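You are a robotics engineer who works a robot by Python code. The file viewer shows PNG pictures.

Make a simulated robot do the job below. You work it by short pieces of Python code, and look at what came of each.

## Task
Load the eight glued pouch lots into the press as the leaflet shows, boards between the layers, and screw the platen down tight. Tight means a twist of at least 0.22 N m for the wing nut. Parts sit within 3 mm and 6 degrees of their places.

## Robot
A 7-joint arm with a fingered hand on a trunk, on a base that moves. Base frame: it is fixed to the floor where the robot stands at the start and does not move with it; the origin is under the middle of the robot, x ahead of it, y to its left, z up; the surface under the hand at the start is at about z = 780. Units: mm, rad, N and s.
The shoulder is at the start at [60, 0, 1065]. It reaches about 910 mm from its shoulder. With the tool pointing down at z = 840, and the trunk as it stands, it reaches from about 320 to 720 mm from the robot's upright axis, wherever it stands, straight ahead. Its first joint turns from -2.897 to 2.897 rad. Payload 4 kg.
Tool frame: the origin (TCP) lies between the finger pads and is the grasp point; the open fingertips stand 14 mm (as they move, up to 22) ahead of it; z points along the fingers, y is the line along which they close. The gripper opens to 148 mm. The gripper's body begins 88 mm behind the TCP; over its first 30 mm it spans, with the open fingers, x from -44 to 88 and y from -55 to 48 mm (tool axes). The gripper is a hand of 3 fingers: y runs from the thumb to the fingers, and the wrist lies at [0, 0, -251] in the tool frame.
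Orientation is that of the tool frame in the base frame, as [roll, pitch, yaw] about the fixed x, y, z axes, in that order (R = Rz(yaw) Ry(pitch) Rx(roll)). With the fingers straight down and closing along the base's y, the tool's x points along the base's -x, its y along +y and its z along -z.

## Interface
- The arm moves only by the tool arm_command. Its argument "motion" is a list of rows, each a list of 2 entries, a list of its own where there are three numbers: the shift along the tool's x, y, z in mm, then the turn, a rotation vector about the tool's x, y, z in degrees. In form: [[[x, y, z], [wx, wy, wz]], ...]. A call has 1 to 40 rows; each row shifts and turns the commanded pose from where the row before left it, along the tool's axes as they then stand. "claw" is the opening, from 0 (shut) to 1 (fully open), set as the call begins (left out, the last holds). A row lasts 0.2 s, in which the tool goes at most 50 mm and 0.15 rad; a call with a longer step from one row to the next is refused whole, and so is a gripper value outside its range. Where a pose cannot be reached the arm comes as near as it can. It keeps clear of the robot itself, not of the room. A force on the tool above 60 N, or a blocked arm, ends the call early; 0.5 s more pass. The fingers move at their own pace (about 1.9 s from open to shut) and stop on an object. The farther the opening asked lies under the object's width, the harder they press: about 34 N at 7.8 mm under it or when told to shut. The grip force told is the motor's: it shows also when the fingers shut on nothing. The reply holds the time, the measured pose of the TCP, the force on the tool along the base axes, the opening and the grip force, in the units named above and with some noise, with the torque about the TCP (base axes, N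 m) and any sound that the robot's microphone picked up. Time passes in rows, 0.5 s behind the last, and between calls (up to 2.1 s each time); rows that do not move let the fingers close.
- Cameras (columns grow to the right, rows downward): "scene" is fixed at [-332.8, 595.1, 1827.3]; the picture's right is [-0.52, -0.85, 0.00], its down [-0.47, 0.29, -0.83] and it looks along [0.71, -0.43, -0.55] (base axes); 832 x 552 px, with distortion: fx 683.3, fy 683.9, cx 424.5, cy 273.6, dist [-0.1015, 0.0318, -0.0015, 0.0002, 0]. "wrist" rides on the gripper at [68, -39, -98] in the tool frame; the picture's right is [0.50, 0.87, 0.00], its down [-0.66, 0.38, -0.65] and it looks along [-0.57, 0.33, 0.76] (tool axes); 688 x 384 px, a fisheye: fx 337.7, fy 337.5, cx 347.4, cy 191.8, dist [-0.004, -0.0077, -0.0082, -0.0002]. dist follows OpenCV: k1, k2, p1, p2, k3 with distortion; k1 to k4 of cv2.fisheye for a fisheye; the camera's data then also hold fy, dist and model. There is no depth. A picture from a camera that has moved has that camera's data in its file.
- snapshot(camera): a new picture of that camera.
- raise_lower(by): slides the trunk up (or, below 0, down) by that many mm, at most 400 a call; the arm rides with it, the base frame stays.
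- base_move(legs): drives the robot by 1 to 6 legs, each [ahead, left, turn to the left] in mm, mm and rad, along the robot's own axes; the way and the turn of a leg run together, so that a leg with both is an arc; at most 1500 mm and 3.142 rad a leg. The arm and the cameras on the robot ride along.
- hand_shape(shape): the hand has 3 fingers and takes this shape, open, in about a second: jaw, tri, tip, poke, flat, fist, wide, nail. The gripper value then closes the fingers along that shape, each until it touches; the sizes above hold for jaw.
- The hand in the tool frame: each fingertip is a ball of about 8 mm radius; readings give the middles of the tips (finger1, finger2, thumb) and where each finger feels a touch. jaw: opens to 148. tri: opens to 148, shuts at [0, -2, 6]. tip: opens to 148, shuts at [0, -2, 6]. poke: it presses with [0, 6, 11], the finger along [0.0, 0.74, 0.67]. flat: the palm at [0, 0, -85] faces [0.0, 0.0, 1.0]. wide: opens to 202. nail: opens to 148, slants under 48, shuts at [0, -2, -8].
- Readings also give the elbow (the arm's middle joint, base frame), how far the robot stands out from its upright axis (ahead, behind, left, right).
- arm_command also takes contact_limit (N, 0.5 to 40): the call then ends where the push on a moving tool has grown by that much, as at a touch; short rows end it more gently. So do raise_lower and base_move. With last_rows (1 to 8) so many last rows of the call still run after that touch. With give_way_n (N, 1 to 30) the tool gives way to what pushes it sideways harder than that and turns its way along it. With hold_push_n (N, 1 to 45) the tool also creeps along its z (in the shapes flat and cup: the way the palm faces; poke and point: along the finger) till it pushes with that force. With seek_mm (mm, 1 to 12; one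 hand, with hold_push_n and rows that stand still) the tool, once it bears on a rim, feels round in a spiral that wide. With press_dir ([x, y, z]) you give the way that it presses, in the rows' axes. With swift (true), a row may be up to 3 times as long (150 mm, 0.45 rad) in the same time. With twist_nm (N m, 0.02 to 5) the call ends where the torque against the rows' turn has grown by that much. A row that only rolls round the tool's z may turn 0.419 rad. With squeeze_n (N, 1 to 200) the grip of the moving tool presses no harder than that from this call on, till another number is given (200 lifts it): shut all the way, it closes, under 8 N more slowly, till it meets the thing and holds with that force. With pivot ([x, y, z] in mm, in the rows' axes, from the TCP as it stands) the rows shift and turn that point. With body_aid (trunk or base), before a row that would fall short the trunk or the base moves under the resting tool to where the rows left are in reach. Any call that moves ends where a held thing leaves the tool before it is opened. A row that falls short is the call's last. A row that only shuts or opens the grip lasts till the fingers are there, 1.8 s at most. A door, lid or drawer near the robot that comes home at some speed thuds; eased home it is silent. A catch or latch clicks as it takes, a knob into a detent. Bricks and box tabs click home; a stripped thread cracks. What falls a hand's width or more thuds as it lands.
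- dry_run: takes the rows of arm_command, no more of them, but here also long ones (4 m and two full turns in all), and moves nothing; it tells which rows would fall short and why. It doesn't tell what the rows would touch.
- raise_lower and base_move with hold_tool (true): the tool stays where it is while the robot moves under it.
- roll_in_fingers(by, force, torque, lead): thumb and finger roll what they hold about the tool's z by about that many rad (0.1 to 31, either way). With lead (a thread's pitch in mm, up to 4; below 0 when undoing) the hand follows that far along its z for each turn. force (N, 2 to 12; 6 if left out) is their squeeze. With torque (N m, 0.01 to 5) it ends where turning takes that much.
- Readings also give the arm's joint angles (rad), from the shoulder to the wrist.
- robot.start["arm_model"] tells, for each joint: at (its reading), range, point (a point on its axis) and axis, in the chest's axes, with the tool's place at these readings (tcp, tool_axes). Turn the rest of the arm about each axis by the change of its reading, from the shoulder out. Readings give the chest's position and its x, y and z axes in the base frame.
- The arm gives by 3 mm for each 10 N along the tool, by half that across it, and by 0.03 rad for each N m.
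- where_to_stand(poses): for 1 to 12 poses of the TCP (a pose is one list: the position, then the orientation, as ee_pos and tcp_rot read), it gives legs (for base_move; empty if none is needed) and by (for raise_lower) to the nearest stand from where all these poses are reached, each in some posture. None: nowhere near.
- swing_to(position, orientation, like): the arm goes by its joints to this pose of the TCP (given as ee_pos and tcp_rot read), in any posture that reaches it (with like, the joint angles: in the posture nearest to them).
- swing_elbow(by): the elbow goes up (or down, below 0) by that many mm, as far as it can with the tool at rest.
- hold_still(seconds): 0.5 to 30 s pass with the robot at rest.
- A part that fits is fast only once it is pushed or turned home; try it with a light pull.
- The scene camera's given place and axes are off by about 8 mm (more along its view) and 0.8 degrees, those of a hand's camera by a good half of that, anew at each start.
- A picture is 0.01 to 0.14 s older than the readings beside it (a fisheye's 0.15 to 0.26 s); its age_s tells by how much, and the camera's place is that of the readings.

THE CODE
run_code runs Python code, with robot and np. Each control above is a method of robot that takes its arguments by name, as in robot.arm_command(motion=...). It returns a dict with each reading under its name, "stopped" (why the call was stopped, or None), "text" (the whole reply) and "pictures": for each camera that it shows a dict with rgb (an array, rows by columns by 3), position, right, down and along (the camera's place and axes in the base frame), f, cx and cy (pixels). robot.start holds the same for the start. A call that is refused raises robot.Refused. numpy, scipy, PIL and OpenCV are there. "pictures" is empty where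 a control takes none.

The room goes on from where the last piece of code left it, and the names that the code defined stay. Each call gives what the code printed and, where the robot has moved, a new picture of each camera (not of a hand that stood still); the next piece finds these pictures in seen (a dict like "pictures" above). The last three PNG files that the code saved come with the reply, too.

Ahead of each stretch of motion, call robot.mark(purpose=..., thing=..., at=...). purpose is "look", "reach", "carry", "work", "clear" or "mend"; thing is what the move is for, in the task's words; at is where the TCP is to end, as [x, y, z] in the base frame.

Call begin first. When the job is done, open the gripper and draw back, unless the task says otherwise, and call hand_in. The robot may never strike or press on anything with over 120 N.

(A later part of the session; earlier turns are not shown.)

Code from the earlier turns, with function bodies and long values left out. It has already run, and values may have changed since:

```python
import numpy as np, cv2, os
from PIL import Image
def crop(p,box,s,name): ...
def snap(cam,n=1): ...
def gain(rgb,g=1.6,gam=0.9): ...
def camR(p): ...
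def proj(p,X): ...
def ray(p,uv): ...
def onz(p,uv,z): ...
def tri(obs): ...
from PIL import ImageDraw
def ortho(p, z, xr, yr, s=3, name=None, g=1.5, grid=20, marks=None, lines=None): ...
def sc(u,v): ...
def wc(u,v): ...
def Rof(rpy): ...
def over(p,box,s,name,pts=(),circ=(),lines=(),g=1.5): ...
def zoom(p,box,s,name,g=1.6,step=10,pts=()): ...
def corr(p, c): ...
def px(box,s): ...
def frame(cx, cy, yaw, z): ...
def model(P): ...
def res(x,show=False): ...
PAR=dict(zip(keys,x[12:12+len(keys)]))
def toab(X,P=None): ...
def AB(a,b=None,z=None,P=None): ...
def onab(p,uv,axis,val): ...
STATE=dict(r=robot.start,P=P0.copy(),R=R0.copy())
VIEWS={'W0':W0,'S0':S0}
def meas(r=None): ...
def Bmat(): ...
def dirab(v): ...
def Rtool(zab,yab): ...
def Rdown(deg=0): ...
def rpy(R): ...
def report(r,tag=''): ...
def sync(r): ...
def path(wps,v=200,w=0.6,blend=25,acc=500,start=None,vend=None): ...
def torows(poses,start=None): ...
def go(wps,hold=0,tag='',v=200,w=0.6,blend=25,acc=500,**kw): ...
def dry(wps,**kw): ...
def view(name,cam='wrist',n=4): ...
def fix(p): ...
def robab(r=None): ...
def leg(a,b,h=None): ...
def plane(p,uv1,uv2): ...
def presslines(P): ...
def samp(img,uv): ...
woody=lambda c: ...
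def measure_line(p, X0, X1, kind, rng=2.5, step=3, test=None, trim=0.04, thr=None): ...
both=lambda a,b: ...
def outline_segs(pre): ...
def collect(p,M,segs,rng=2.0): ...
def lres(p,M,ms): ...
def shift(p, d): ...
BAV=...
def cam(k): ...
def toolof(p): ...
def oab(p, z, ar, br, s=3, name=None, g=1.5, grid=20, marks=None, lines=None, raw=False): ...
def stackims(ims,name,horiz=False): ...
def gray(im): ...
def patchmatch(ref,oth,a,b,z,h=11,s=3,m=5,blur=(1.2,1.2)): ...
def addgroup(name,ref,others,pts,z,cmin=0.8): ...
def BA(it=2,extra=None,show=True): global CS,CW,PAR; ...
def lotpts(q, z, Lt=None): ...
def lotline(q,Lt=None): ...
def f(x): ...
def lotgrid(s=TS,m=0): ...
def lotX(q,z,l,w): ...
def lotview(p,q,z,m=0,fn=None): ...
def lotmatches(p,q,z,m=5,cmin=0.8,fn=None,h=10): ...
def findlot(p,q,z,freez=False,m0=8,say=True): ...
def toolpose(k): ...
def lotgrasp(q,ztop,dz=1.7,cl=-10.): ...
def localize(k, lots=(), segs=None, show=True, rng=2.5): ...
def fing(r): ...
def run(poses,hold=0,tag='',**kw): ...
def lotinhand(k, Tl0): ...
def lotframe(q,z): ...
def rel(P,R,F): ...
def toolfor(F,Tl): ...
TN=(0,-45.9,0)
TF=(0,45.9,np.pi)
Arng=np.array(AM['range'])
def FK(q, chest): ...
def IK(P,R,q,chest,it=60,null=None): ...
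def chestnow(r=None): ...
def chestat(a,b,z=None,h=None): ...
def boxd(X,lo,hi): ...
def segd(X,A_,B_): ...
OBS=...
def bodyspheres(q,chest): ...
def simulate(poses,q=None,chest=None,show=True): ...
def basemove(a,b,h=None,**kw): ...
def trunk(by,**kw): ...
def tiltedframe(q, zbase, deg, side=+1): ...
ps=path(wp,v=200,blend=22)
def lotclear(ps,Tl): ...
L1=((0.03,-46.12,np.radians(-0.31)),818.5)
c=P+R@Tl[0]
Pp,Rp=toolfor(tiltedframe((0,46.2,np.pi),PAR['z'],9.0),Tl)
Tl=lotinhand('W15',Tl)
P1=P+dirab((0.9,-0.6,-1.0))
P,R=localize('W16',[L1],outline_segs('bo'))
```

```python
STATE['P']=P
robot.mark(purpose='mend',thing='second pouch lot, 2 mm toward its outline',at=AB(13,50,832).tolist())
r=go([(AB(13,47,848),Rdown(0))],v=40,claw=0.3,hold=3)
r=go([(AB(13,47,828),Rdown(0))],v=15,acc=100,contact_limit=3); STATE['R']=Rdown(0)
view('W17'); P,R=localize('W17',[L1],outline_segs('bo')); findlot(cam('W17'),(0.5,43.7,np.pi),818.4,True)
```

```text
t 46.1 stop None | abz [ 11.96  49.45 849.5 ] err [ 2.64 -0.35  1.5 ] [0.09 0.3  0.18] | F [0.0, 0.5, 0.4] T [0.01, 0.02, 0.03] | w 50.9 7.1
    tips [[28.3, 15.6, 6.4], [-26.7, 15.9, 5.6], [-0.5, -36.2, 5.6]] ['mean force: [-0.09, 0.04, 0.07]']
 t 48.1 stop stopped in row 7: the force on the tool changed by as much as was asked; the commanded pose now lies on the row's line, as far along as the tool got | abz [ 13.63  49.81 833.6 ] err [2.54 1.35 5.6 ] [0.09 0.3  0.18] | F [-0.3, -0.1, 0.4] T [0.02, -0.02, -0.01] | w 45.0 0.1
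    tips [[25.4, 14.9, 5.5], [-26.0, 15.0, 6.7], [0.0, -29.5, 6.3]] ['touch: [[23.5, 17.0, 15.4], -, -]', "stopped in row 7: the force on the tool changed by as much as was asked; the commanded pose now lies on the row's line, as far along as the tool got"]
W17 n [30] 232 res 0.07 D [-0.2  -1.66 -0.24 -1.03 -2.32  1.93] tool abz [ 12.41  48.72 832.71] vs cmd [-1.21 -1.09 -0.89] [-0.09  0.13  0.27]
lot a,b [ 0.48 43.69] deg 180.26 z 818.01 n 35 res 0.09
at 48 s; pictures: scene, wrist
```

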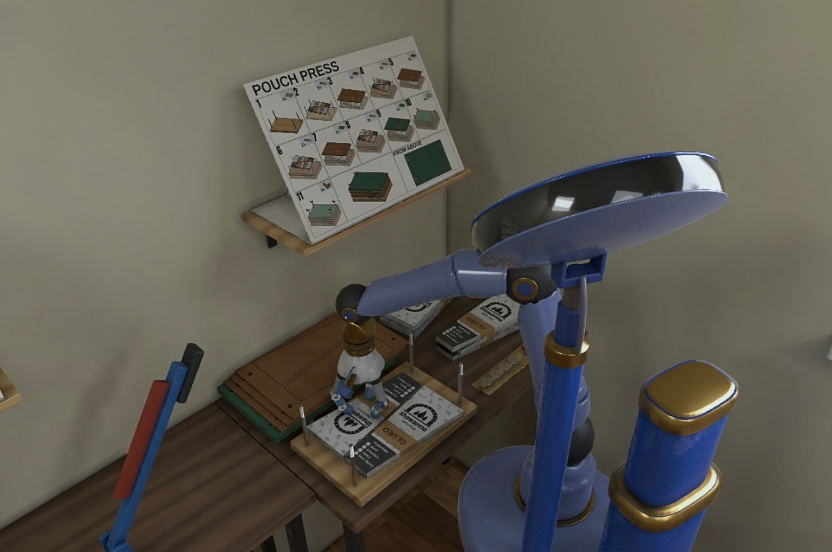

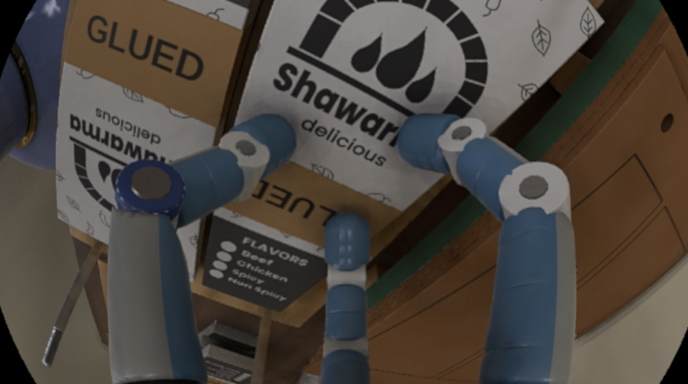

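```python
STATE['P']=P
r=run([(P+dirab((0,0,-1.6)),Rdown(0)),(P+dirab((-0.1,1.0,-1.8)),Rdown(0)),(P+dirab((-0.2,2.0,-1.8)),Rdown(0)),(P+dirab((-0.3,3.0,-1.8)),Rdown(0))],hold=3)
view('W18'); view('S18','scene',6); P,R=localize('W18',[L1],outline_segs('bo')); findlot(cam('W18'),(0.5,45,np.pi),818.4,True); findlot(cam('S18'),(0.5,45,np.pi),818.4)
zoom(VIEWS['S18'],(320,330,410,425),12,'a.png',g=1.8)
```

```text
t 49.9 stop None | abz [ 12.28  51.3  832.9 ] err [-0.45  0.05  1.99] [ 0.06 -0.01  0.18] | F [-1.8, 0.9, 5.2] T [0.04, -0.02, 0.01] | w 44.2 0.0
    tips [[25.4, 14.9, 5.5], [-26.3, 14.0, 6.1], [0.0, -29.5, 6.3]] ['mean force: [-1.13, -0.75, 5.89]', 'touch: [[24.9, 14.9, 15.1], [-24.8, 14.6, 14.8], [0.1, -32.1, 14.8]]']
W18 n [30] 229 res 0.07 D [-1.04 -0.84 -0.28 -2.22 -0.4  -1.2 ] tool abz [ 12.48  50.86 832.32] vs cmd [ 0.36 -0.86  1.42] [-0.14  0.03  0.28]
lot a,b [ 0.53 43.85] deg 180.27 z 817.96 n 36 res 0.06
lot a,b [ 1.11 43.73] deg 180.18 z 818.4 n 49 res 0.05
at 50 s; pictures: scene, wrist, a.png
```

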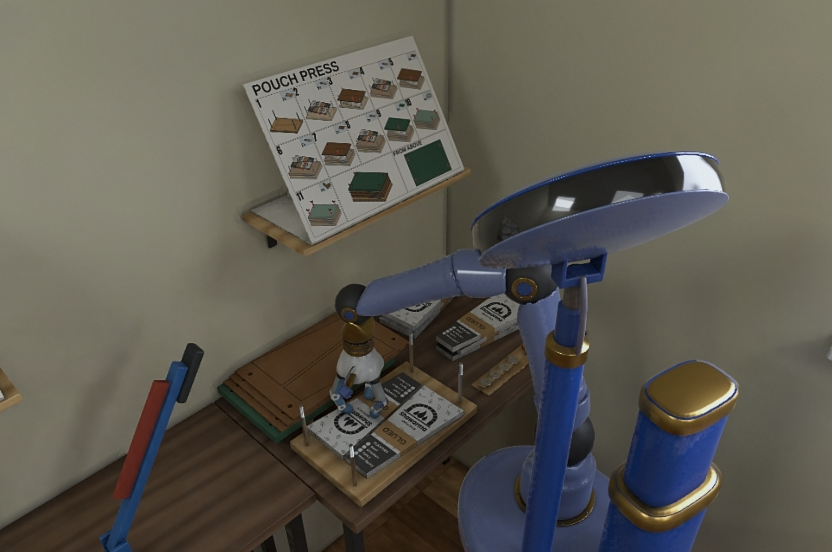

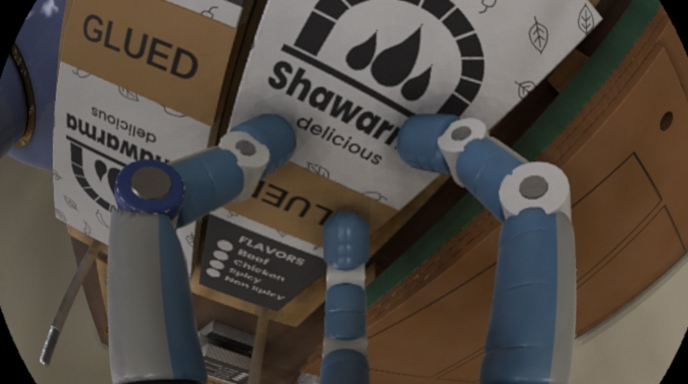

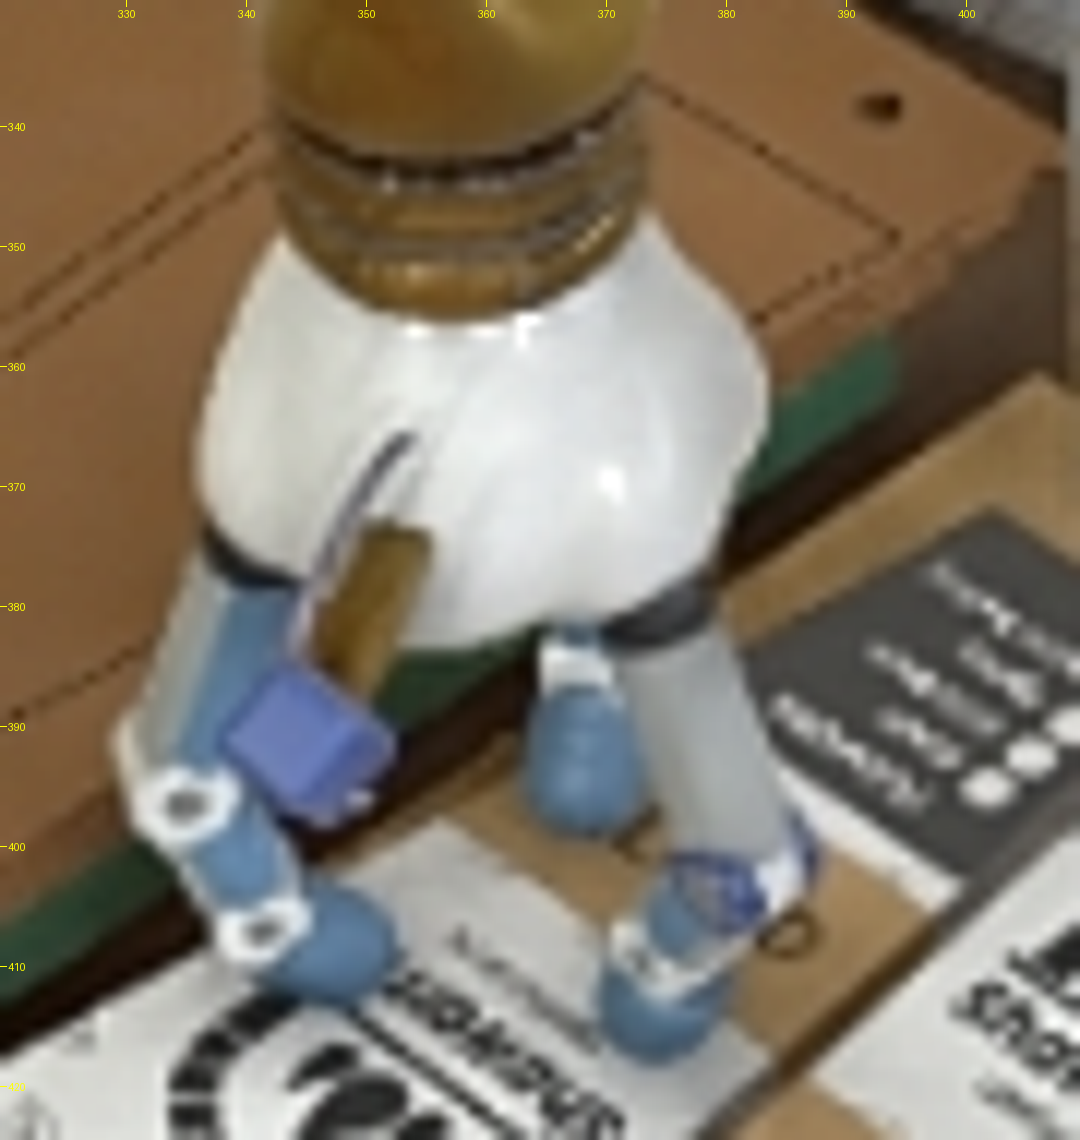

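```python
P=STATE['P']
r=run([(P+dirab((0,1.0,0)),Rdown(0)),(P+dirab((0,2.0,0)),Rdown(0)),(P+dirab((0,3.0,0)),Rdown(0))],hold=3)
view('W19'); view('S19','scene',6); P,R=localize('W19',[L1],outline_segs('bo')); findlot(cam('W19'),(0.5,45,np.pi),818.4,True); findlot(cam('S19'),(0.5,45,np.pi),818.4)
```

```text
t 51.2 stop None | abz [ 13.4   54.73 833.7 ] err [-0.34  1.25  2.79] [ 0.06 -0.01  0.18] | F [-1.2, -0.5, 5.7] T [0.05, -0.07, 0.01] | w 45.0 0.0
    tips [[25.4, 14.9, 5.5], [-25.2, 15.6, 5.7], [-0.1, -30.8, 6.9]] ['mean force: [-1.73, -0.67, 6.17]', 'touch: [[25.4, 15.5, 14.9], [-25.8, 13.5, 15.0], -]']
W19 n [33] 234 res 0.07 D [-0.69  1.2  -0.77 -3.27 -1.67  2.22] tool abz [ 12.38  54.42 832.45] vs cmd [ 0.26 -0.3   1.54] [-0.11 -0.12  0.33]
lot a,b [ 0.5  43.95] deg 180.27 z 817.98 n 37 res 0.07
lot a,b [ 1.1  43.88] deg 180.17 z 818.4 n 53 res 0.06
at 51 s; pictures: scene, wrist
```

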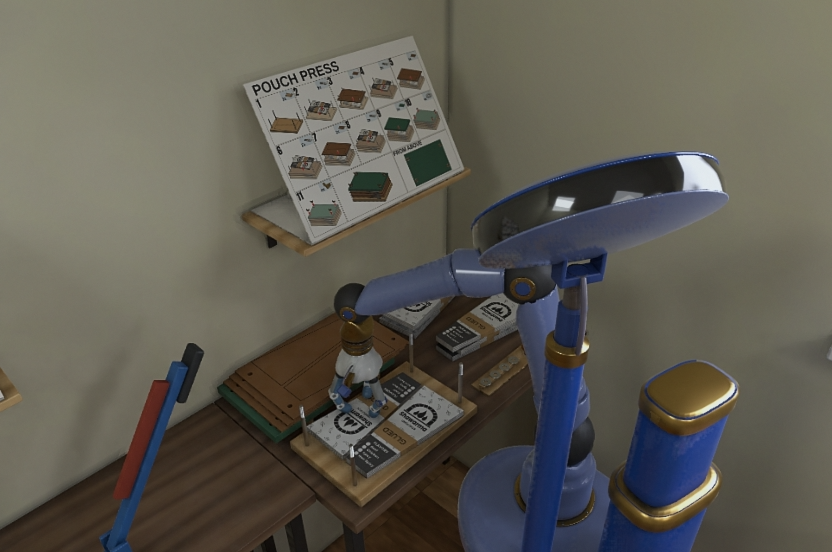

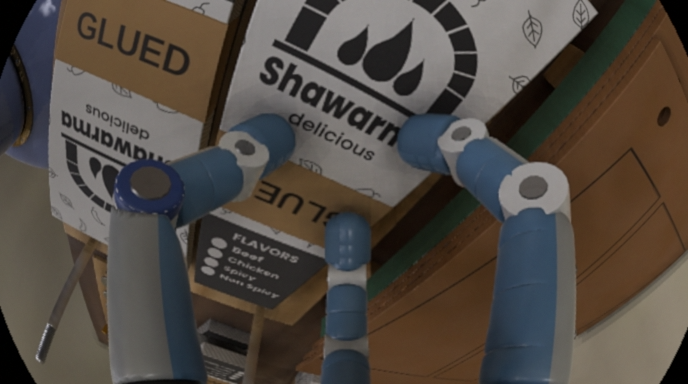

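```python
def toolray(k,uv):
    p=cam(k); P,R=toolpose(k); return R.T@(p['position']-P),R.T@ray(p,uv)[0]
def joint(k,uv,f,half):
    # f: 0 finger1, 2 thumb; the disc is on the side that faces the camera
    er=np.array([0.866,0.5,0]) if f==0 else np.array([0,-1.,0]); n=np.array([0.5,-0.866,0]) if f==0 else np.array([1.,0,0])
    o,d=toolray(k,uv); X=o+d*(half-o@n)/(d@n); return np.array([X@er,X[2]])
for k,(m1,d1,mt,dt) in {'W0':((581,185.5),(560.5,102.5),(113,182),(132.5,101.5)),'W7':((569,190.5),(510,128),(92.5,185),(161.5,117)),'W19':((533.5,187.5),(461,133),(151,181.5),(245,148))}.items():
    print(k,'f1 mid',joint(k,m1,0,10.5),'dist',joint(k,d1,0,9.5),'| thumb mid',joint(k,mt,2,10.5),'dist',joint(k,dt,2,9.5))
def oplane(p,b,ar,zr,s=6,g=1.8,axis=1):
    zs=zr[1]-(np.arange(int((zr[1]-zr[0])*s))+0.5)/s; as_=ar[1]-(np.arange(int((ar[1]-ar[0])*s))+0.5)/s
    Aa,Zz=np.meshgrid(as_,zs); uv=proj(p,AB(Aa,b+0*Aa,Zz) if axis==1 else AB(b+0*Aa,Aa,Zz)).astype(np.float32)
    I=Image.fromarray(gain(cv2.remap(p['rgb'],uv[...,0],uv[...,1],cv2.INTER_CUBIC),g)); D=ImageDraw.Draw(I)
    for z in np.arange(np.ceil(zr[0]/10)*10,zr[1],10): v=(zr[1]-z)*s; D.line([0,v,10,v],fill=(0,255,255)); D.text((12,v-5),str(int(z)),fill=(255,255,0))
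    for a in np.arange(np.ceil(ar[0]/20)*20,ar[1],20): u=(ar[1]-a)*s; D.line([u,0,u,8],fill=(0,255,255)); D.text((u-8,9),str(int(a)),fill=(255,255,0))
    return I
stackims([oplane(cam(k),121.3,(-200,200),(775,842),3.9) for k in('S0','W0','W1','W10','W16')],'a.png')
```

```text
W0 f1 mid [ 64.58 -50.55] dist [ 75.92 -19.51] | thumb mid [ 64.06 -49.81] dist [ 76.32 -19.32]
W7 f1 mid [ 61.51 -50.41] dist [ 58.12 -21.04] | thumb mid [ 67.88 -53.1 ] dist [ 65.28 -20.45]
W19 f1 mid [ 54.69 -45.5 ] dist [ 44.79 -13.9 ] | thumb mid [ 56.21 -44.94] dist [ 38.82 -17.99]
at 51 s; pictures: a.png
```

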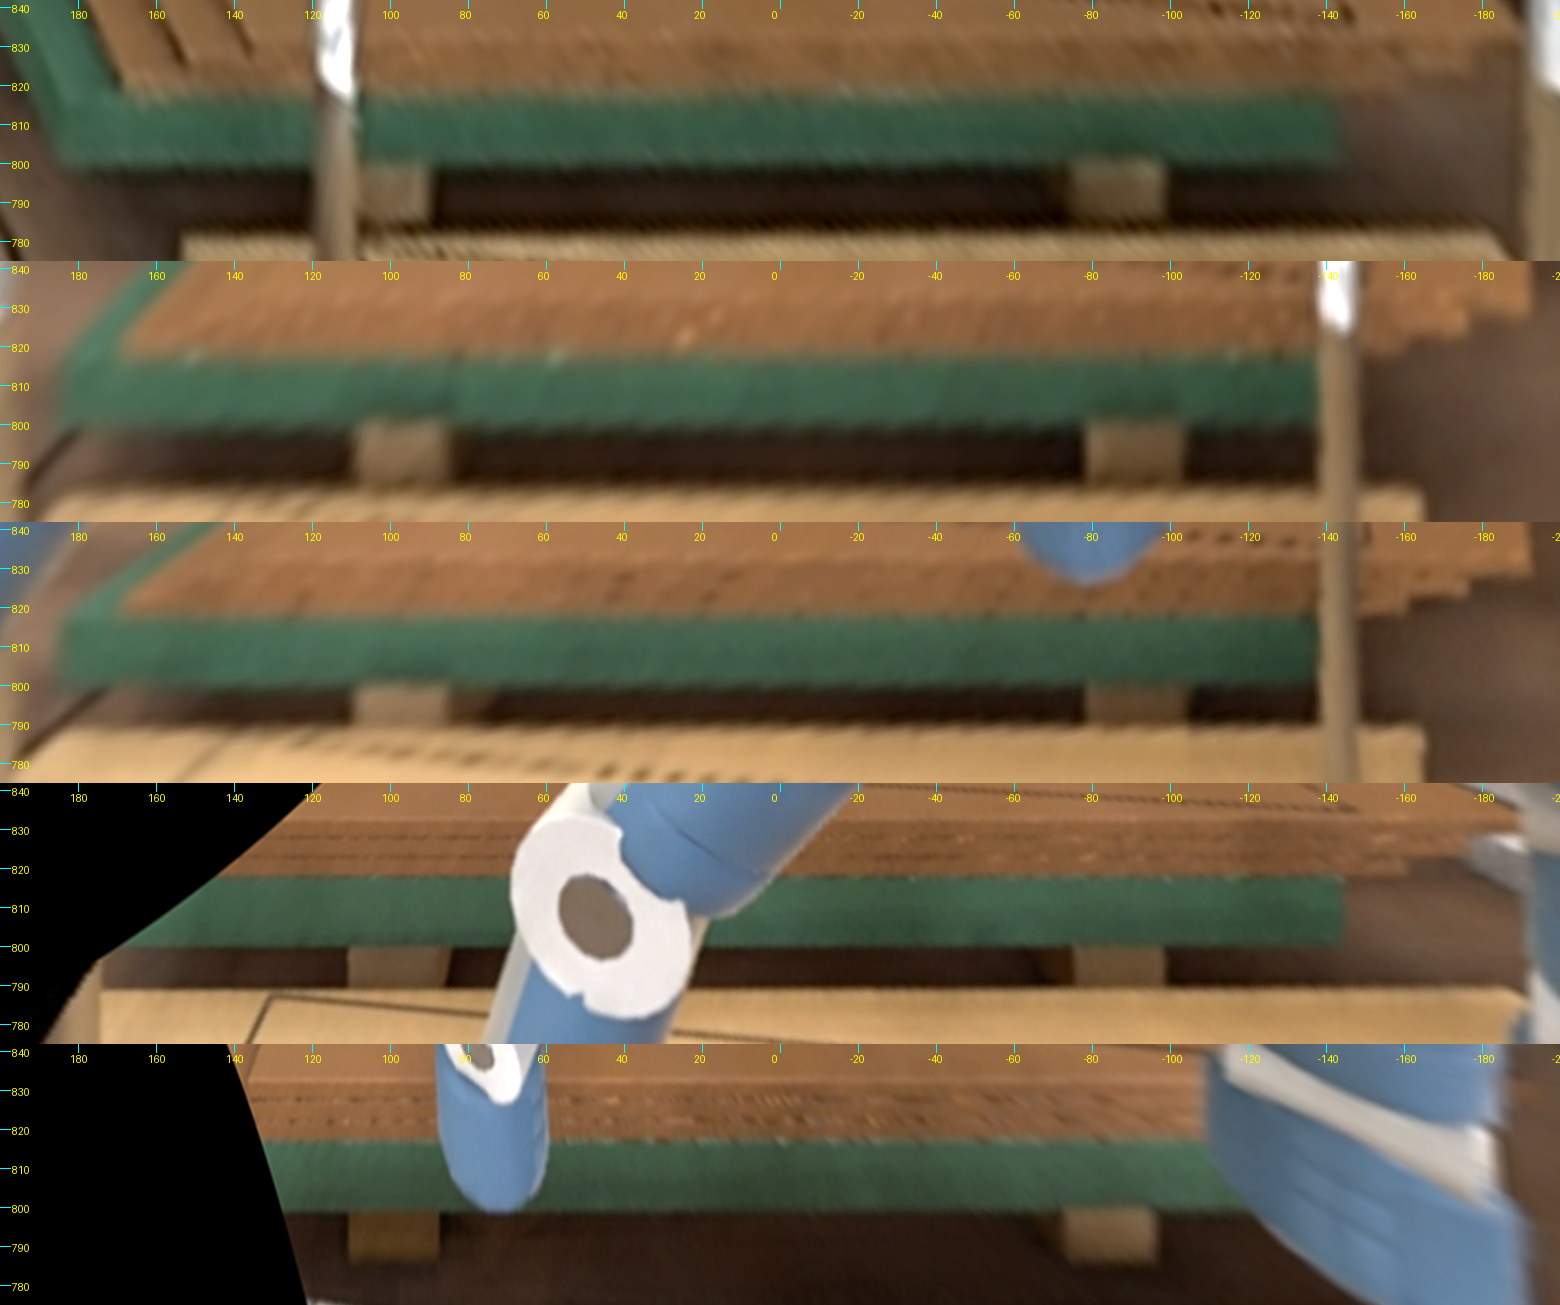

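```python
def Rside(pitch,psi):
    # hand from the left, pointing right (-a) and psi toward the wall; thumb below; pitch up > 0
    p,s=np.radians([pitch,psi]); e=np.array([-np.cos(s),np.sin(s),0]); k=np.array([0,0,1.])
    return Rtool(np.cos(p)*e+np.sin(p)*k,-np.sin(p)*e+np.cos(p)*k)
def tipsat(r): return np.array([[0.866*r,0.5*r,6],[-0.866*r,0.5*r,6],[0,-r,6]])
BC=toab([PAR['bx'],PAR['by'],PAR['bz']]); print(BC,PAR['byaw']-PAR['yaw'])
Rr=Rside(-95,0); mid=tipsat(55)[:2].mean(0)
Pr0=AB(BC[0]-164-12,BC[1],828+9+1.0)-Rr@mid; Pr1=AB(-105.2,BC[1],828+9+1.0)-Rr@mid; print(toab(Pr0),toab(Pr1),toab(Pr0+tipsat(55)@Rr.T))
P=STATE['P']
ps1=path([(P+[0,0,24],None),(AB(-30,190,857),Rside(-90,55)),(Pr0+[0,0,12],Rr)],v=200,w=0.8); q1=simulate(ps1+[(Pr0,Rr),(Pr1,Rr)])
for (ra,rb,zc,psi) in((60,-400,870,15),(60,-400,870,25),(20,-400,870,20),(100,-420,870,15),(100,-420,800,15)):
    ch=chestat(ra,rb,zc); d=AB(ra,rb,zc)-chestnow()[0]; print(ra,rb,zc,psi)
    st=(Pr1+[0,0,15]+d*[1,1,0],Rr)
    Rp_=Rside(-25,psi); Pk=AB(202,224,837)
    ps=path([(AB(230,210,880),Rside(-50,psi)),(Pk-dirab((-np.cos(np.radians(psi)),np.sin(np.radians(psi)),0))*55,Rp_),(Pk,Rp_)],start=st); q=simulate(ps,q1,ch)
    ps=path([(AB(200,224,895),Rside(4,psi)),(AB(200,224,935),Rside(18,psi)),(AB(136,0,935),Rside(18,psi))],start=(Pk,Rp_)); q=simulate(ps,q,ch)
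    ps=path([(AB(136,0,900),Rside(18,psi)),(AB(136,0,830),Rside(-25,psi))],start=ps[-1]); q=simulate(ps,q,ch)
```

```text
[-27.93 224.46 833.24] 0.0003962991540444327
[-177.05  224.46  846.37] [-78.33 224.46 846.37] [[-203.93  272.09  838.  ]
 [-203.93  176.83  838.  ]
 [-121.74  224.46  845.19]]
ik err 0.2 limit gap 0.62 {'shelf': (16, 7, 20), 'wall': (15, 14, 29)} q [-0.34  0.58  0.06  1.21  0.05  1.34  1.69] elbow [-142.  -96. 1132.]
60 -400 870 15
ik err 0.1 limit gap 0.18 {'shelf': (33, 0, 20), 'wall': (45, 0, 29), 'table': (45, 12, 29), 'lever': (0, 9, 20), 'sealer': (43, 11, 24)} q [-1.01  1.08 -0.27  0.8  -0.82  1.69  1.94] elbow [ 249. -105.  998.]
ik err 0.2 limit gap 0.14 {'wall': (42, 5, 29), 'table': (39, 7, 24), 'lever': (33, 1, 20), 'sealer': (45, 4, 24), 'studs': (51, 13, 28)} q [-1.56  0.72 -0.55  1.96 -1.07  1.87  2.48] elbow [ 276. -257. 1102.]
ik err 0.2 limit gap 0.15 {'table': (30, 1, 24), 'studs': (48, 8, 28)} q [-1.44  0.49 -0.41  1.97 -0.76  1.46  2.45] elbow [ 211. -255. 1152.]
60 -400 870 25
ik err 0.1 limit gap 0.44 {'shelf': (33, 0, 20), 'wall': (46, 0, 29), 'table': (45, 13, 29), 'lever': (-13, 10, 21), 'sealer': (39, 12, 24)} q [-1.05  0.92 -0.24  1.11 -0.92  1.48  2.01] elbow [ 242. -132. 1047.]
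ik err 0.0 limit gap 0.19 {'table': (39, 7, 24), 'lever': (26, 1, 21), 'sealer': (41, 4, 24), 'studs': (40, 13, 28)} q [-1.6   0.65 -0.5   2.1  -1.18  1.81  2.59] elbow [ 261. -270. 1120.]
ik err 0.2 limit gap 0.21 {'table': (31, 2, 29), 'studs': (36, 8, 28)} q [-1.46  0.4  -0.36  2.1  -0.89  1.38  2.48] elbow [ 191. -269. 1166.]
20 -400 870 20
ik err 0.1 limit gap 0.16 {'shelf': (19, 0, 20), 'wall': (46, 0, 29), 'table': (45, 12, 29), 'lever': (1, 10, 21), 'sealer': (36, 11, 24), 'studs': (41, 10, 10)} q [-1.06  1.11 -0.27  0.73 -0.83  1.69  1.91] elbow [ 224. -113.  987.]
ik err 0.2 limit gap 0.14 {'wall': (52, 5, 29), 'table': (39, 7, 24), 'lever': (37, 1, 21), 'sealer': (39, 4, 24), 'studs': (45, 13, 28)} q [-1.64  0.75 -0.55  1.91 -1.08  1.87  2.45] elbow [ 248. -274. 1095.]
ik err 0.2 limit gap 0.15 {'table': (31, 2, 29), 'studs': (42, 8, 28)} q [-1.51  0.52 -0.4   1.91 -0.75  1.47  2.42] elbow [ 185. -265. 1145.]
100 -420 870 15
ik err 0.0 limit gap 0.28 {'wall': (46, 13, 29), 'table': (45, 12, 29), 'lever': (-8, 10, 20), 'sealer': (43, 11, 24)} q [-0.96  1.05 -0.29  0.86 -0.83  1.61  1.93] elbow [ 272. -117. 1008.]
ik err 0.2 limit gap 0.23 {'wall': (42, 5, 29), 'table': (39, 7, 24), 'lever': (26, 1, 20), 'sealer': (45, 4, 24), 'studs': (52, 13, 28)} q [-1.51  0.71 -0.6   2.02 -1.14  1.78  2.51] elbow [ 307. -264. 1105.]
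ik err 0.2 limit gap 0.24 {'table': (30, 1, 24), 'studs': (48, 8, 28)} q [-1.37  0.46 -0.45  2.02 -0.83  1.38  2.43] elbow [ 237. -267. 1157.]
100 -420 800 15
ik err 5.1 limit gap 0.07 {'wall': (46, 13, 29), 'table': (45, 12, 29), 'lever': (4, 10, 20), 'sealer': (43, 11, 24), 'studs': (31, 6, 10)} q [-0.96  1.   -0.34  0.73 -0.82  1.69  1.78] elbow [ 267. -121.  952.]
ik err 0.2 limit gap 0.18 {'wall': (42, 5, 29), 'table': (39, 7, 24), 'lever': (34, 1, 20), 'sealer': (45, 4, 24), 'studs': (52, 13, 28)} q [-1.59  0.56 -0.7   2.01 -1.24  1.83  2.35] elbow [ 274. -290. 1071.]
ik err 0.2 limit gap 0.19 {'table': (30, 1, 24), 'studs': (48, 8, 28)} q [-1.48  0.34 -0.57  1.96 -0.84  1.5   2.27] elbow [ 209. -294. 1107.]
at 51 s; pictures: none, as the robot has not moved
```

```python
La=px((70,330),5); Lb=px((590,190),6); s0=cam('S0'); w0=cam('W0'); w1=cam('W1')
for n,a,b in(('handle low front',La(579,361),Lb(257,1003)),('handle low front b',La(579,361),Lb(345,958)),('red low',La(295,841),Lb(372,620)),('cheek near',La(287,1056),Lb(355,418)),('cheek far',La(146,1040),Lb(258,490))):
    X,e=tri([(s0,a),(w0,b)]); print(n,toab(X),e)
def lever(a0,z0,ang,b0,hw=9,ht=8,Lg=310):
    d=np.array([-np.sin(ang),0,np.cos(ang)]); n=np.array([np.cos(ang),0,np.sin(ang)]); o=np.array([a0,b0,z0])
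    return [[AB(o+s*n*ht+[0,t*hw,0]),AB(o+s*n*ht+[0,t*hw,0]+Lg*d)] for s in(-1,1) for t in(-1,1)]
Ls=lever(525,890,np.radians(34),58)
over(s0,(70,330,240,552),5,'a.png',lines=Ls); over(w0,(590,190,688,384),6,'b.png',lines=Ls,g=1.3); over(w1,(590,220,688,384),6,'c.png',lines=Ls,g=1.3)
stackims([Image.open(n) for n in('a.png','b.png','c.png')],'d.png',True)
for n in 'abc': os.remove(n+'.png')
```

```text
handle low front [ 356.73   62.23 1085.99] [8.9, 8.9]
handle low front b [ 364.42   41.13 1095.26] [1.1, 1.1]
red low [489.83  45.14 980.75] [2.4, 2.4]
cheek near [518.77  30.38 910.85] [1.3, 1.3]
cheek far [545.26  88.35 890.3 ] [0.9, 0.9]
at 51 s; pictures: none, as the robot has not moved
```

View /workdir/runs/start0/d.png

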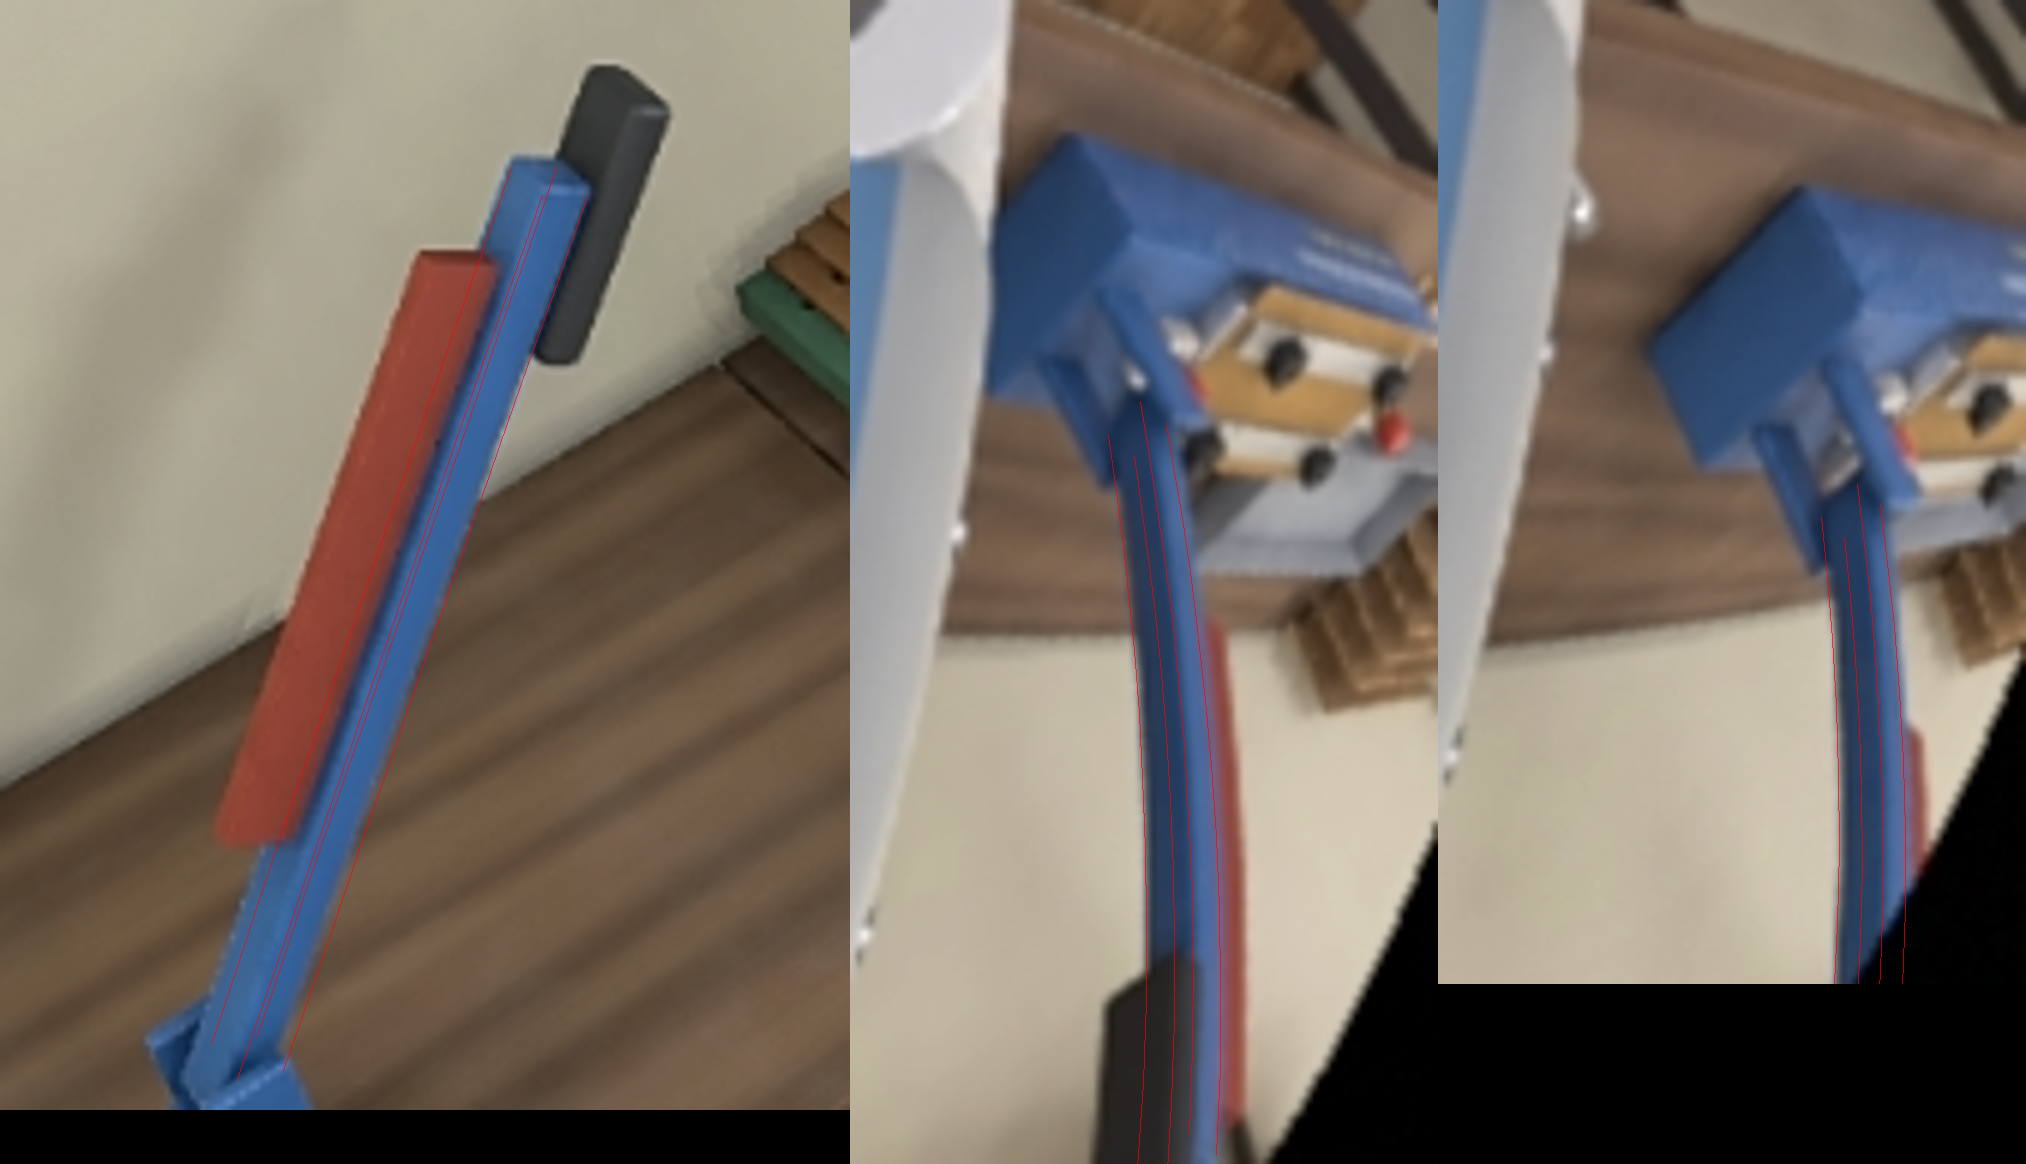

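```python
OBS['lever']=lambda X:np.minimum(segd(X,(528,58,890),(352,58,1146))-10,segd(X,(372,57,1090),(325,57,1165))-16)
def fingerspheres(r):
    # middle joint, end joint and tip of the three fingers for tip radius r (from the pictures)
    rm=np.interp(r,[8,30,64,82],[48,55.5,63,64.5]); zm=np.interp(r,[8,30,82],[-40,-45,-50]); out=[]
    for er in([0.866,0.5,0],[-0.866,0.5,0],[0,-1,0]):
        er=np.array(er); m=er*rm+[0,0,zm]; t=er*r+[0,0,6]; b=er*36+[0,0,-92]
        out+=[m+(t-m)*k for k in(1,0.78,0.56,0.28,0)]+[0.5*(m+b)]
    return np.array(out),np.tile([8.5,9.5,10,10,12,12],3)
def clear_of(poses,q,ch):
    best={k:1e9 for k in OBS}; emax=0; lim=9
    for P,R in poses:
        q,e=IK(P,R,q,ch,it=25); emax=max(emax,e); X,rad=bodyspheres(q,ch); lim=min(lim,np.minimum(q-Arng[:,0],Arng[:,1]-q).min())
        for k,f in OBS.items(): best[k]=min(best[k],(f(X)-rad).min())
    return q,emax,lim,best
out=[]
for ra,rb in((-40,-350),(0,-360),(0,-390),(30,-380),(30,-410),(60,-400),(60,-430),(100,-440)):
  for zc in(820,870):
    for psi in(5,12,20):
      for al in(18,):
        ch=chestat(ra,rb,zc); Rk=Rside(-al,psi); th=np.array([0,-24,6.])
        Pa=AB(224+12,224,812)-Rk@th; Pk=AB(224-27,224,812)-Rk@th
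        st=(AB(130,224,858),Rside(-90,0)); q,_=IK(*st,q1,ch)
        ps=path([(Pa+dirab((-25,0,30)),Rside(-35,psi)),(Pa+[0,0,25],Rk),(Pa,Rk),(Pk,Rk)],start=st,v=300,w=1)
        q,e,lim,b=clear_of(ps,q,ch); out.append((round(b['lever']),ra,rb,zc,psi,al,round(e,1),round(lim,2),round(b['shelf']),round(b['studs']),round(b['wall']),round(b['sealer'])))
for o in sorted([o for o in out if o[6]<1],reverse=True)[:14]: print(o)
```

```text
(33, 0, -360, 820, 20, 18, np.float64(0.1), np.float64(0.09), 50, 9, 16, 30)
(31, 30, -410, 870, 20, 18, np.float64(0.4), np.float64(0.12), 53, 29, 16, 30)
(28, 30, -380, 820, 20, 18, np.float64(0.2), np.float64(0.18), 58, 35, 16, 30)
(28, 0, -360, 870, 20, 18, np.float64(0.1), np.float64(0.17), 35, 26, 16, 30)
(25, 60, -430, 870, 20, 18, np.float64(0.2), np.float64(0.24), 64, 62, 16, 30)
(24, 30, -380, 870, 20, 18, np.float64(0.1), np.float64(0.25), 43, 52, 16, 30)
(23, 60, -400, 820, 20, 18, np.float64(0.2), np.float64(0.26), 65, 52, 16, 30)
(18, 60, -400, 870, 20, 18, np.float64(0.1), np.float64(0.32), 51, 76, 16, 30)
(14, 100, -440, 870, 20, 18, np.float64(0.2), np.float64(0.37), 65, 82, 16, 30)
at 51 s; pictures: none, as the robot has not moved
```

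```python
P=STATE['P']
robot.mark(purpose='reach',thing='top board, right edge',at=Pr0.tolist())
ps1=path([(P+[0,0,20],None),(AB(-25,175,853),Rside(-91,55)),(Pr0+[0,0,9],Rr)],v=180,w=0.8); simulate(ps1)
r=run(ps1,hold=3,claw=0.635); view('W20'); print(r['joint angles'],toab(r['elbow']))
P,R=localize('W20',[],outline_segs('bo'),rng=5)
over(cam('W20'),(0,0,688,384),2.2,'a.png',g=1.8,lines=presslines(PAR))
print(toab(P+np.array(r['fingertips'])@R.T))
```

```text
ik err 0.1 limit gap 0.63 {'shelf': (18, 7, 20), 'wall': (15, 11, 29)} q [-0.17  0.57  0.04  1.2   0.07  1.38  1.49] elbow [-179.  -99. 1134.]
Traceback (most recent call last):
  File "code45", line 5, in <module>
    r=run(ps1,hold=3,claw=0.635); view('W20'); print(r['joint angles'],toab(r['elbow']))
  File "code22", line 8, in run
    ch=poses[i:i+40]; r=robot.arm_command(motion=torows(ch),**kw); STATE['r']=r
                        ~~~~~~~~~~~~~~~~~^^^^^^^^^^^^^^^^^^^^^^^^
Refused: row 3 steps farther than a row can; nothing moved
at 51 s; pictures: scene, wrist
```

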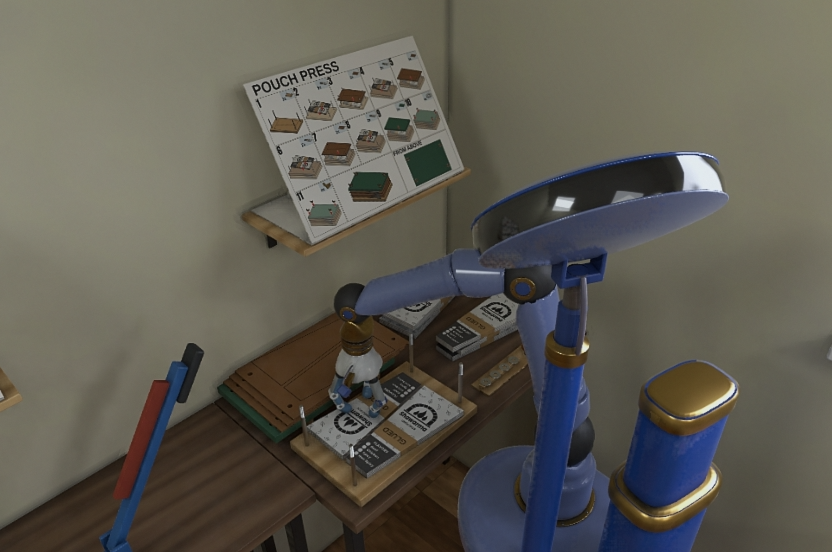

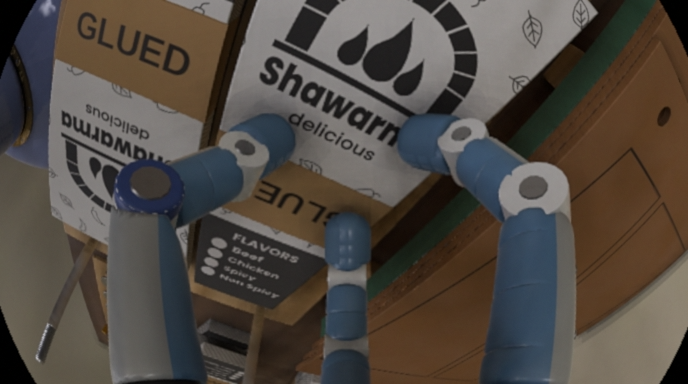

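```python
ps1=path([(P+[0,0,20],None),(AB(-25,175,853),Rside(-91,55)),(Pr0+[0,0,9],Rr)],v=180,w=0.7)
r=run(ps1,hold=3,claw=0.635); view('W20'); print(r['joint angles'],toab(r['elbow']))
P,R=localize('W20',[],outline_segs('bo'),rng=5)
over(cam('W20'),(0,0,688,384),2.2,'a.png',g=1.8,lines=presslines(PAR))
print(toab(P+np.array(r['fingertips'])@R.T))
```

```text
t 54.7 stop None | abz [-175.13  226.76  854.8 ] err [ 1.71  2.47 -0.57] [-0.04 -0.01  0.34] | F [0.1, 0.5, -0.2] T [0.0, 0.02, 0.03] | w 93.7 0.0
    tips [[47.6, 27.3, 6.3], [-47.4, 26.9, 6.1], [-0.2, -55.1, 6.2]] ['mean force: [-0.31, -0.09, 0.2]']
[-0.187, 0.581, 0.019, 1.182, 0.079, 1.384, 1.485] [-174.59  -97.14 1129.8 ]
W20 n [] 249 res 0.03 D [-0.03 -0.13  1.47 -2.47  0.07  0.95] tool abz [-176.08  226.96  855.92] vs cmd [0.97 2.5  0.54] [ 0.03 -0.09  0.42]
[[-202.38  274.77  847.34]
 [-202.7   179.77  847.42]
 [-120.66  226.35  854.55]]
at 55 s; pictures: scene, wrist, a.png
```

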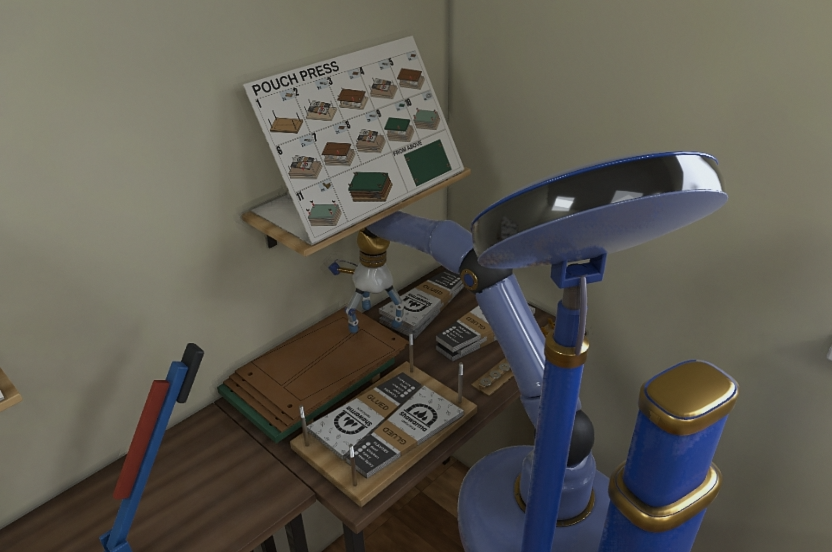

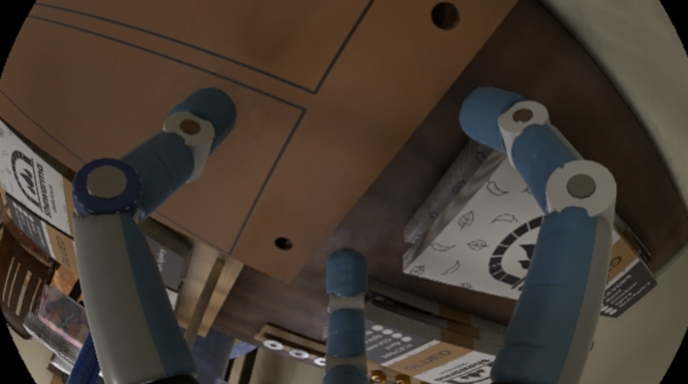

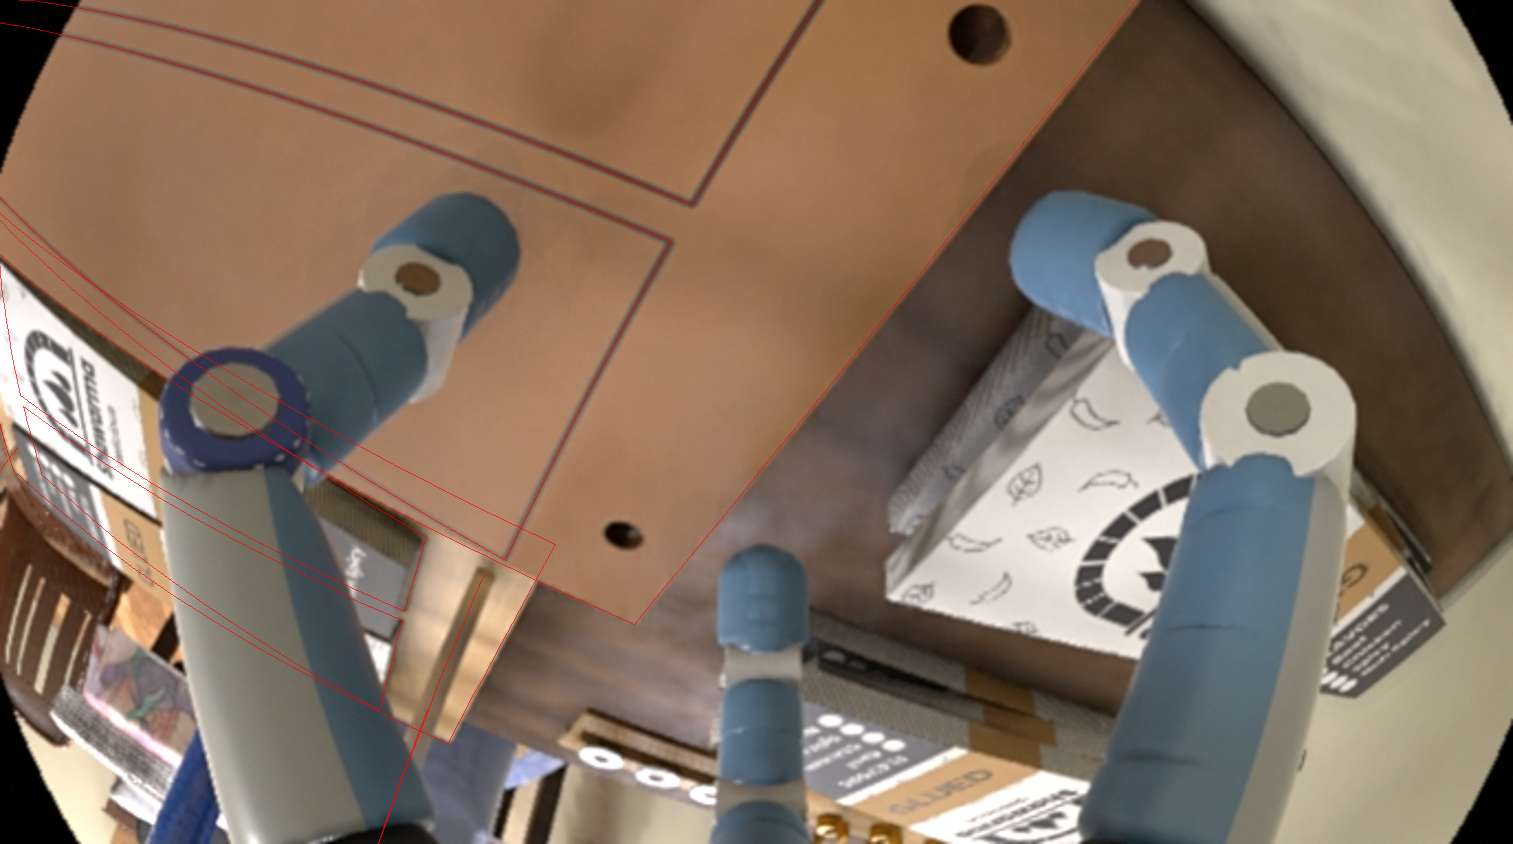

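```python
for k in('W20','W16','W19','W14'): BAV[k]=dict(segs=outline_segs('bo'),pts={})
J=px((0,0),2.2); BAV['W20']['pts']={'bcNR':J(635,624),'hNR':J(623,535),'hFR':J(980,35),'fFR':J(487,570),'cNR':J(449,742)}
BA(1)
BC=toab([PAR['bx'],PAR['by'],PAR['bz']]); print(BC)
hs=[oab(cam('W20'),PAR['bz'],(BC[0]-146.7-15,BC[0]-146.7+15),(BC[1]+s*69.8-15,BC[1]+s*69.8+15),14,grid=5,g=2,marks=[(BC[0]-PAR['sa'],BC[1]+s*PAR['sb'])]) for s in(1,-1)]
def studview(p,a,b,zr=(860,920),s=8,g=1.6,hw=12):
    c=toab(p['position']); d=np.array([a-c[0],b-c[1]]); d/=np.linalg.norm(d); t=np.array([-d[1],d[0]])
    u=(np.arange(int(2*hw*s))+0.5)/s-hw; z=zr[1]-(np.arange(int((zr[1]-zr[0])*s))+0.5)/s; U,Z=np.meshgrid(u,z)
    uv=proj(p,AB(a+U*t[0],b+U*t[1],Z)).astype(np.float32); I=Image.fromarray(gain(cv2.remap(p['rgb'],uv[...,0],uv[...,1],cv2.INTER_CUBIC),g)); D=ImageDraw.Draw(I)
    for zz in np.arange(zr[0],zr[1],5): v=(zr[1]-zz)*s; D.line([0,v,8,v],fill=(0,255,255)); D.text((9,v-5),str(int(zz)),fill=(255,255,0))
    for uu in(-4,0,4): D.line([(uu+hw)*s,0,(uu+hw)*s,25],fill=(255,0,0))
    return I
ss=[studview(cam('W2'),-PAR['sa'],PAR['sb'],s=12),studview(cam('W1'),-PAR['sa'],-PAR['sb'],s=12),studview(cam('W19'),-PAR['sa'],-PAR['sb'],s=12),studview(cam('W14'),-PAR['sa'],-PAR['sb'],s=12),studview(cam('S0'),PAR['sa'],-PAR['sb'],s=12)]
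stackims(hs,'a.png',True); stackims(ss,'b.png',True)
```

```text
S0 345 lines 0.04 pts 0.22 1.06 None
W0 458 lines 0.07 pts 0.26 1.04 [-0.81 -0.64 -0.18 -1.03  0.48  0.48]
W1 464 lines 0.07 pts 0.35 0.82 [ 0.26 -0.58  1.33 -0.2   0.58  0.7 ]
W2 460 lines 0.04 pts 0.48 1.49 [ 0.81 -0.29 -0.78  1.33  2.18 -1.6 ]
S2 349 lines 0.04 pts 0.0 0.0 None
W3 0 lines None pts 0.0 0.0 [-1.16  1.48 -0.45  0.14 -0.01 -0.74]
W8 295 lines 0.07 pts 0.0 0.0 [ 0.8   0.84  0.36 -0.71  2.36 -1.66]
W20 249 lines 0.03 pts 0.47 1.46 [ 0.12 -0.3   1.63 -1.3   0.31 -0.07]
W16 256 lines 0.06 pts 0.0 0.0 [-0.35 -1.05 -0.43 -0.12 -1.68  0.79]
W19 233 lines 0.06 pts 0.0 0.0 [-0.44  1.19 -0.39 -1.6  -0.11  2.31]
W14 202 lines 0.02 pts 0.0 0.0 [ 0.53 -0.24 -0.47 -0.35  0.44 -0.03]
   lotN S0 10 0.03   lotN W0 9 0.06   lotN W1 11 0.05   lotN W2 17 0.04   lotN S2 17 0.05   lotN W3 13 0.05   lotF S0 6 0.03   lotF W0 4 0.06   lotF W1 3 0.05   lotF W2 4 0.05   lotF S2 4 0.03   lotF W3 6 0.05
CS [-1.53  6.01 11.88 -2.86 -6.11  4.29] [2.28 1.28 2.82 0.78 1.68 1.17] 
CW [  2.17  -1.83  -0.05  -2.18 -13.6   -4.64] [0.51 0.55 0.77 0.45 1.36 1.59]
cx=548.7(0.5) cy=161.7(0.6) yaw=0.2695(0.0) z=804.4(0.8) Lh=164.1(0.4) Wh=103.5(0.4) sa=146.8(0.3) sb=70.0(0.2) sh=105.9(0.3) ol=122.4(0.2) o1=100.8(0.2) o2=9.1(0.1) o3=17.6(0.1) o4=74.4(0.2) bt=18.5(1.0) bx=772.5(0.6) by=194.5(0.6) byaw=0.2694(0.0) bz=833.5(0.8) bL=164.0(0.5) bW=103.1(0.5) lotN=836.2(0.8) lotF=836.3(0.9)
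[-28.04 224.48 833.48]
at 55 s; pictures: a.png, b.png
```

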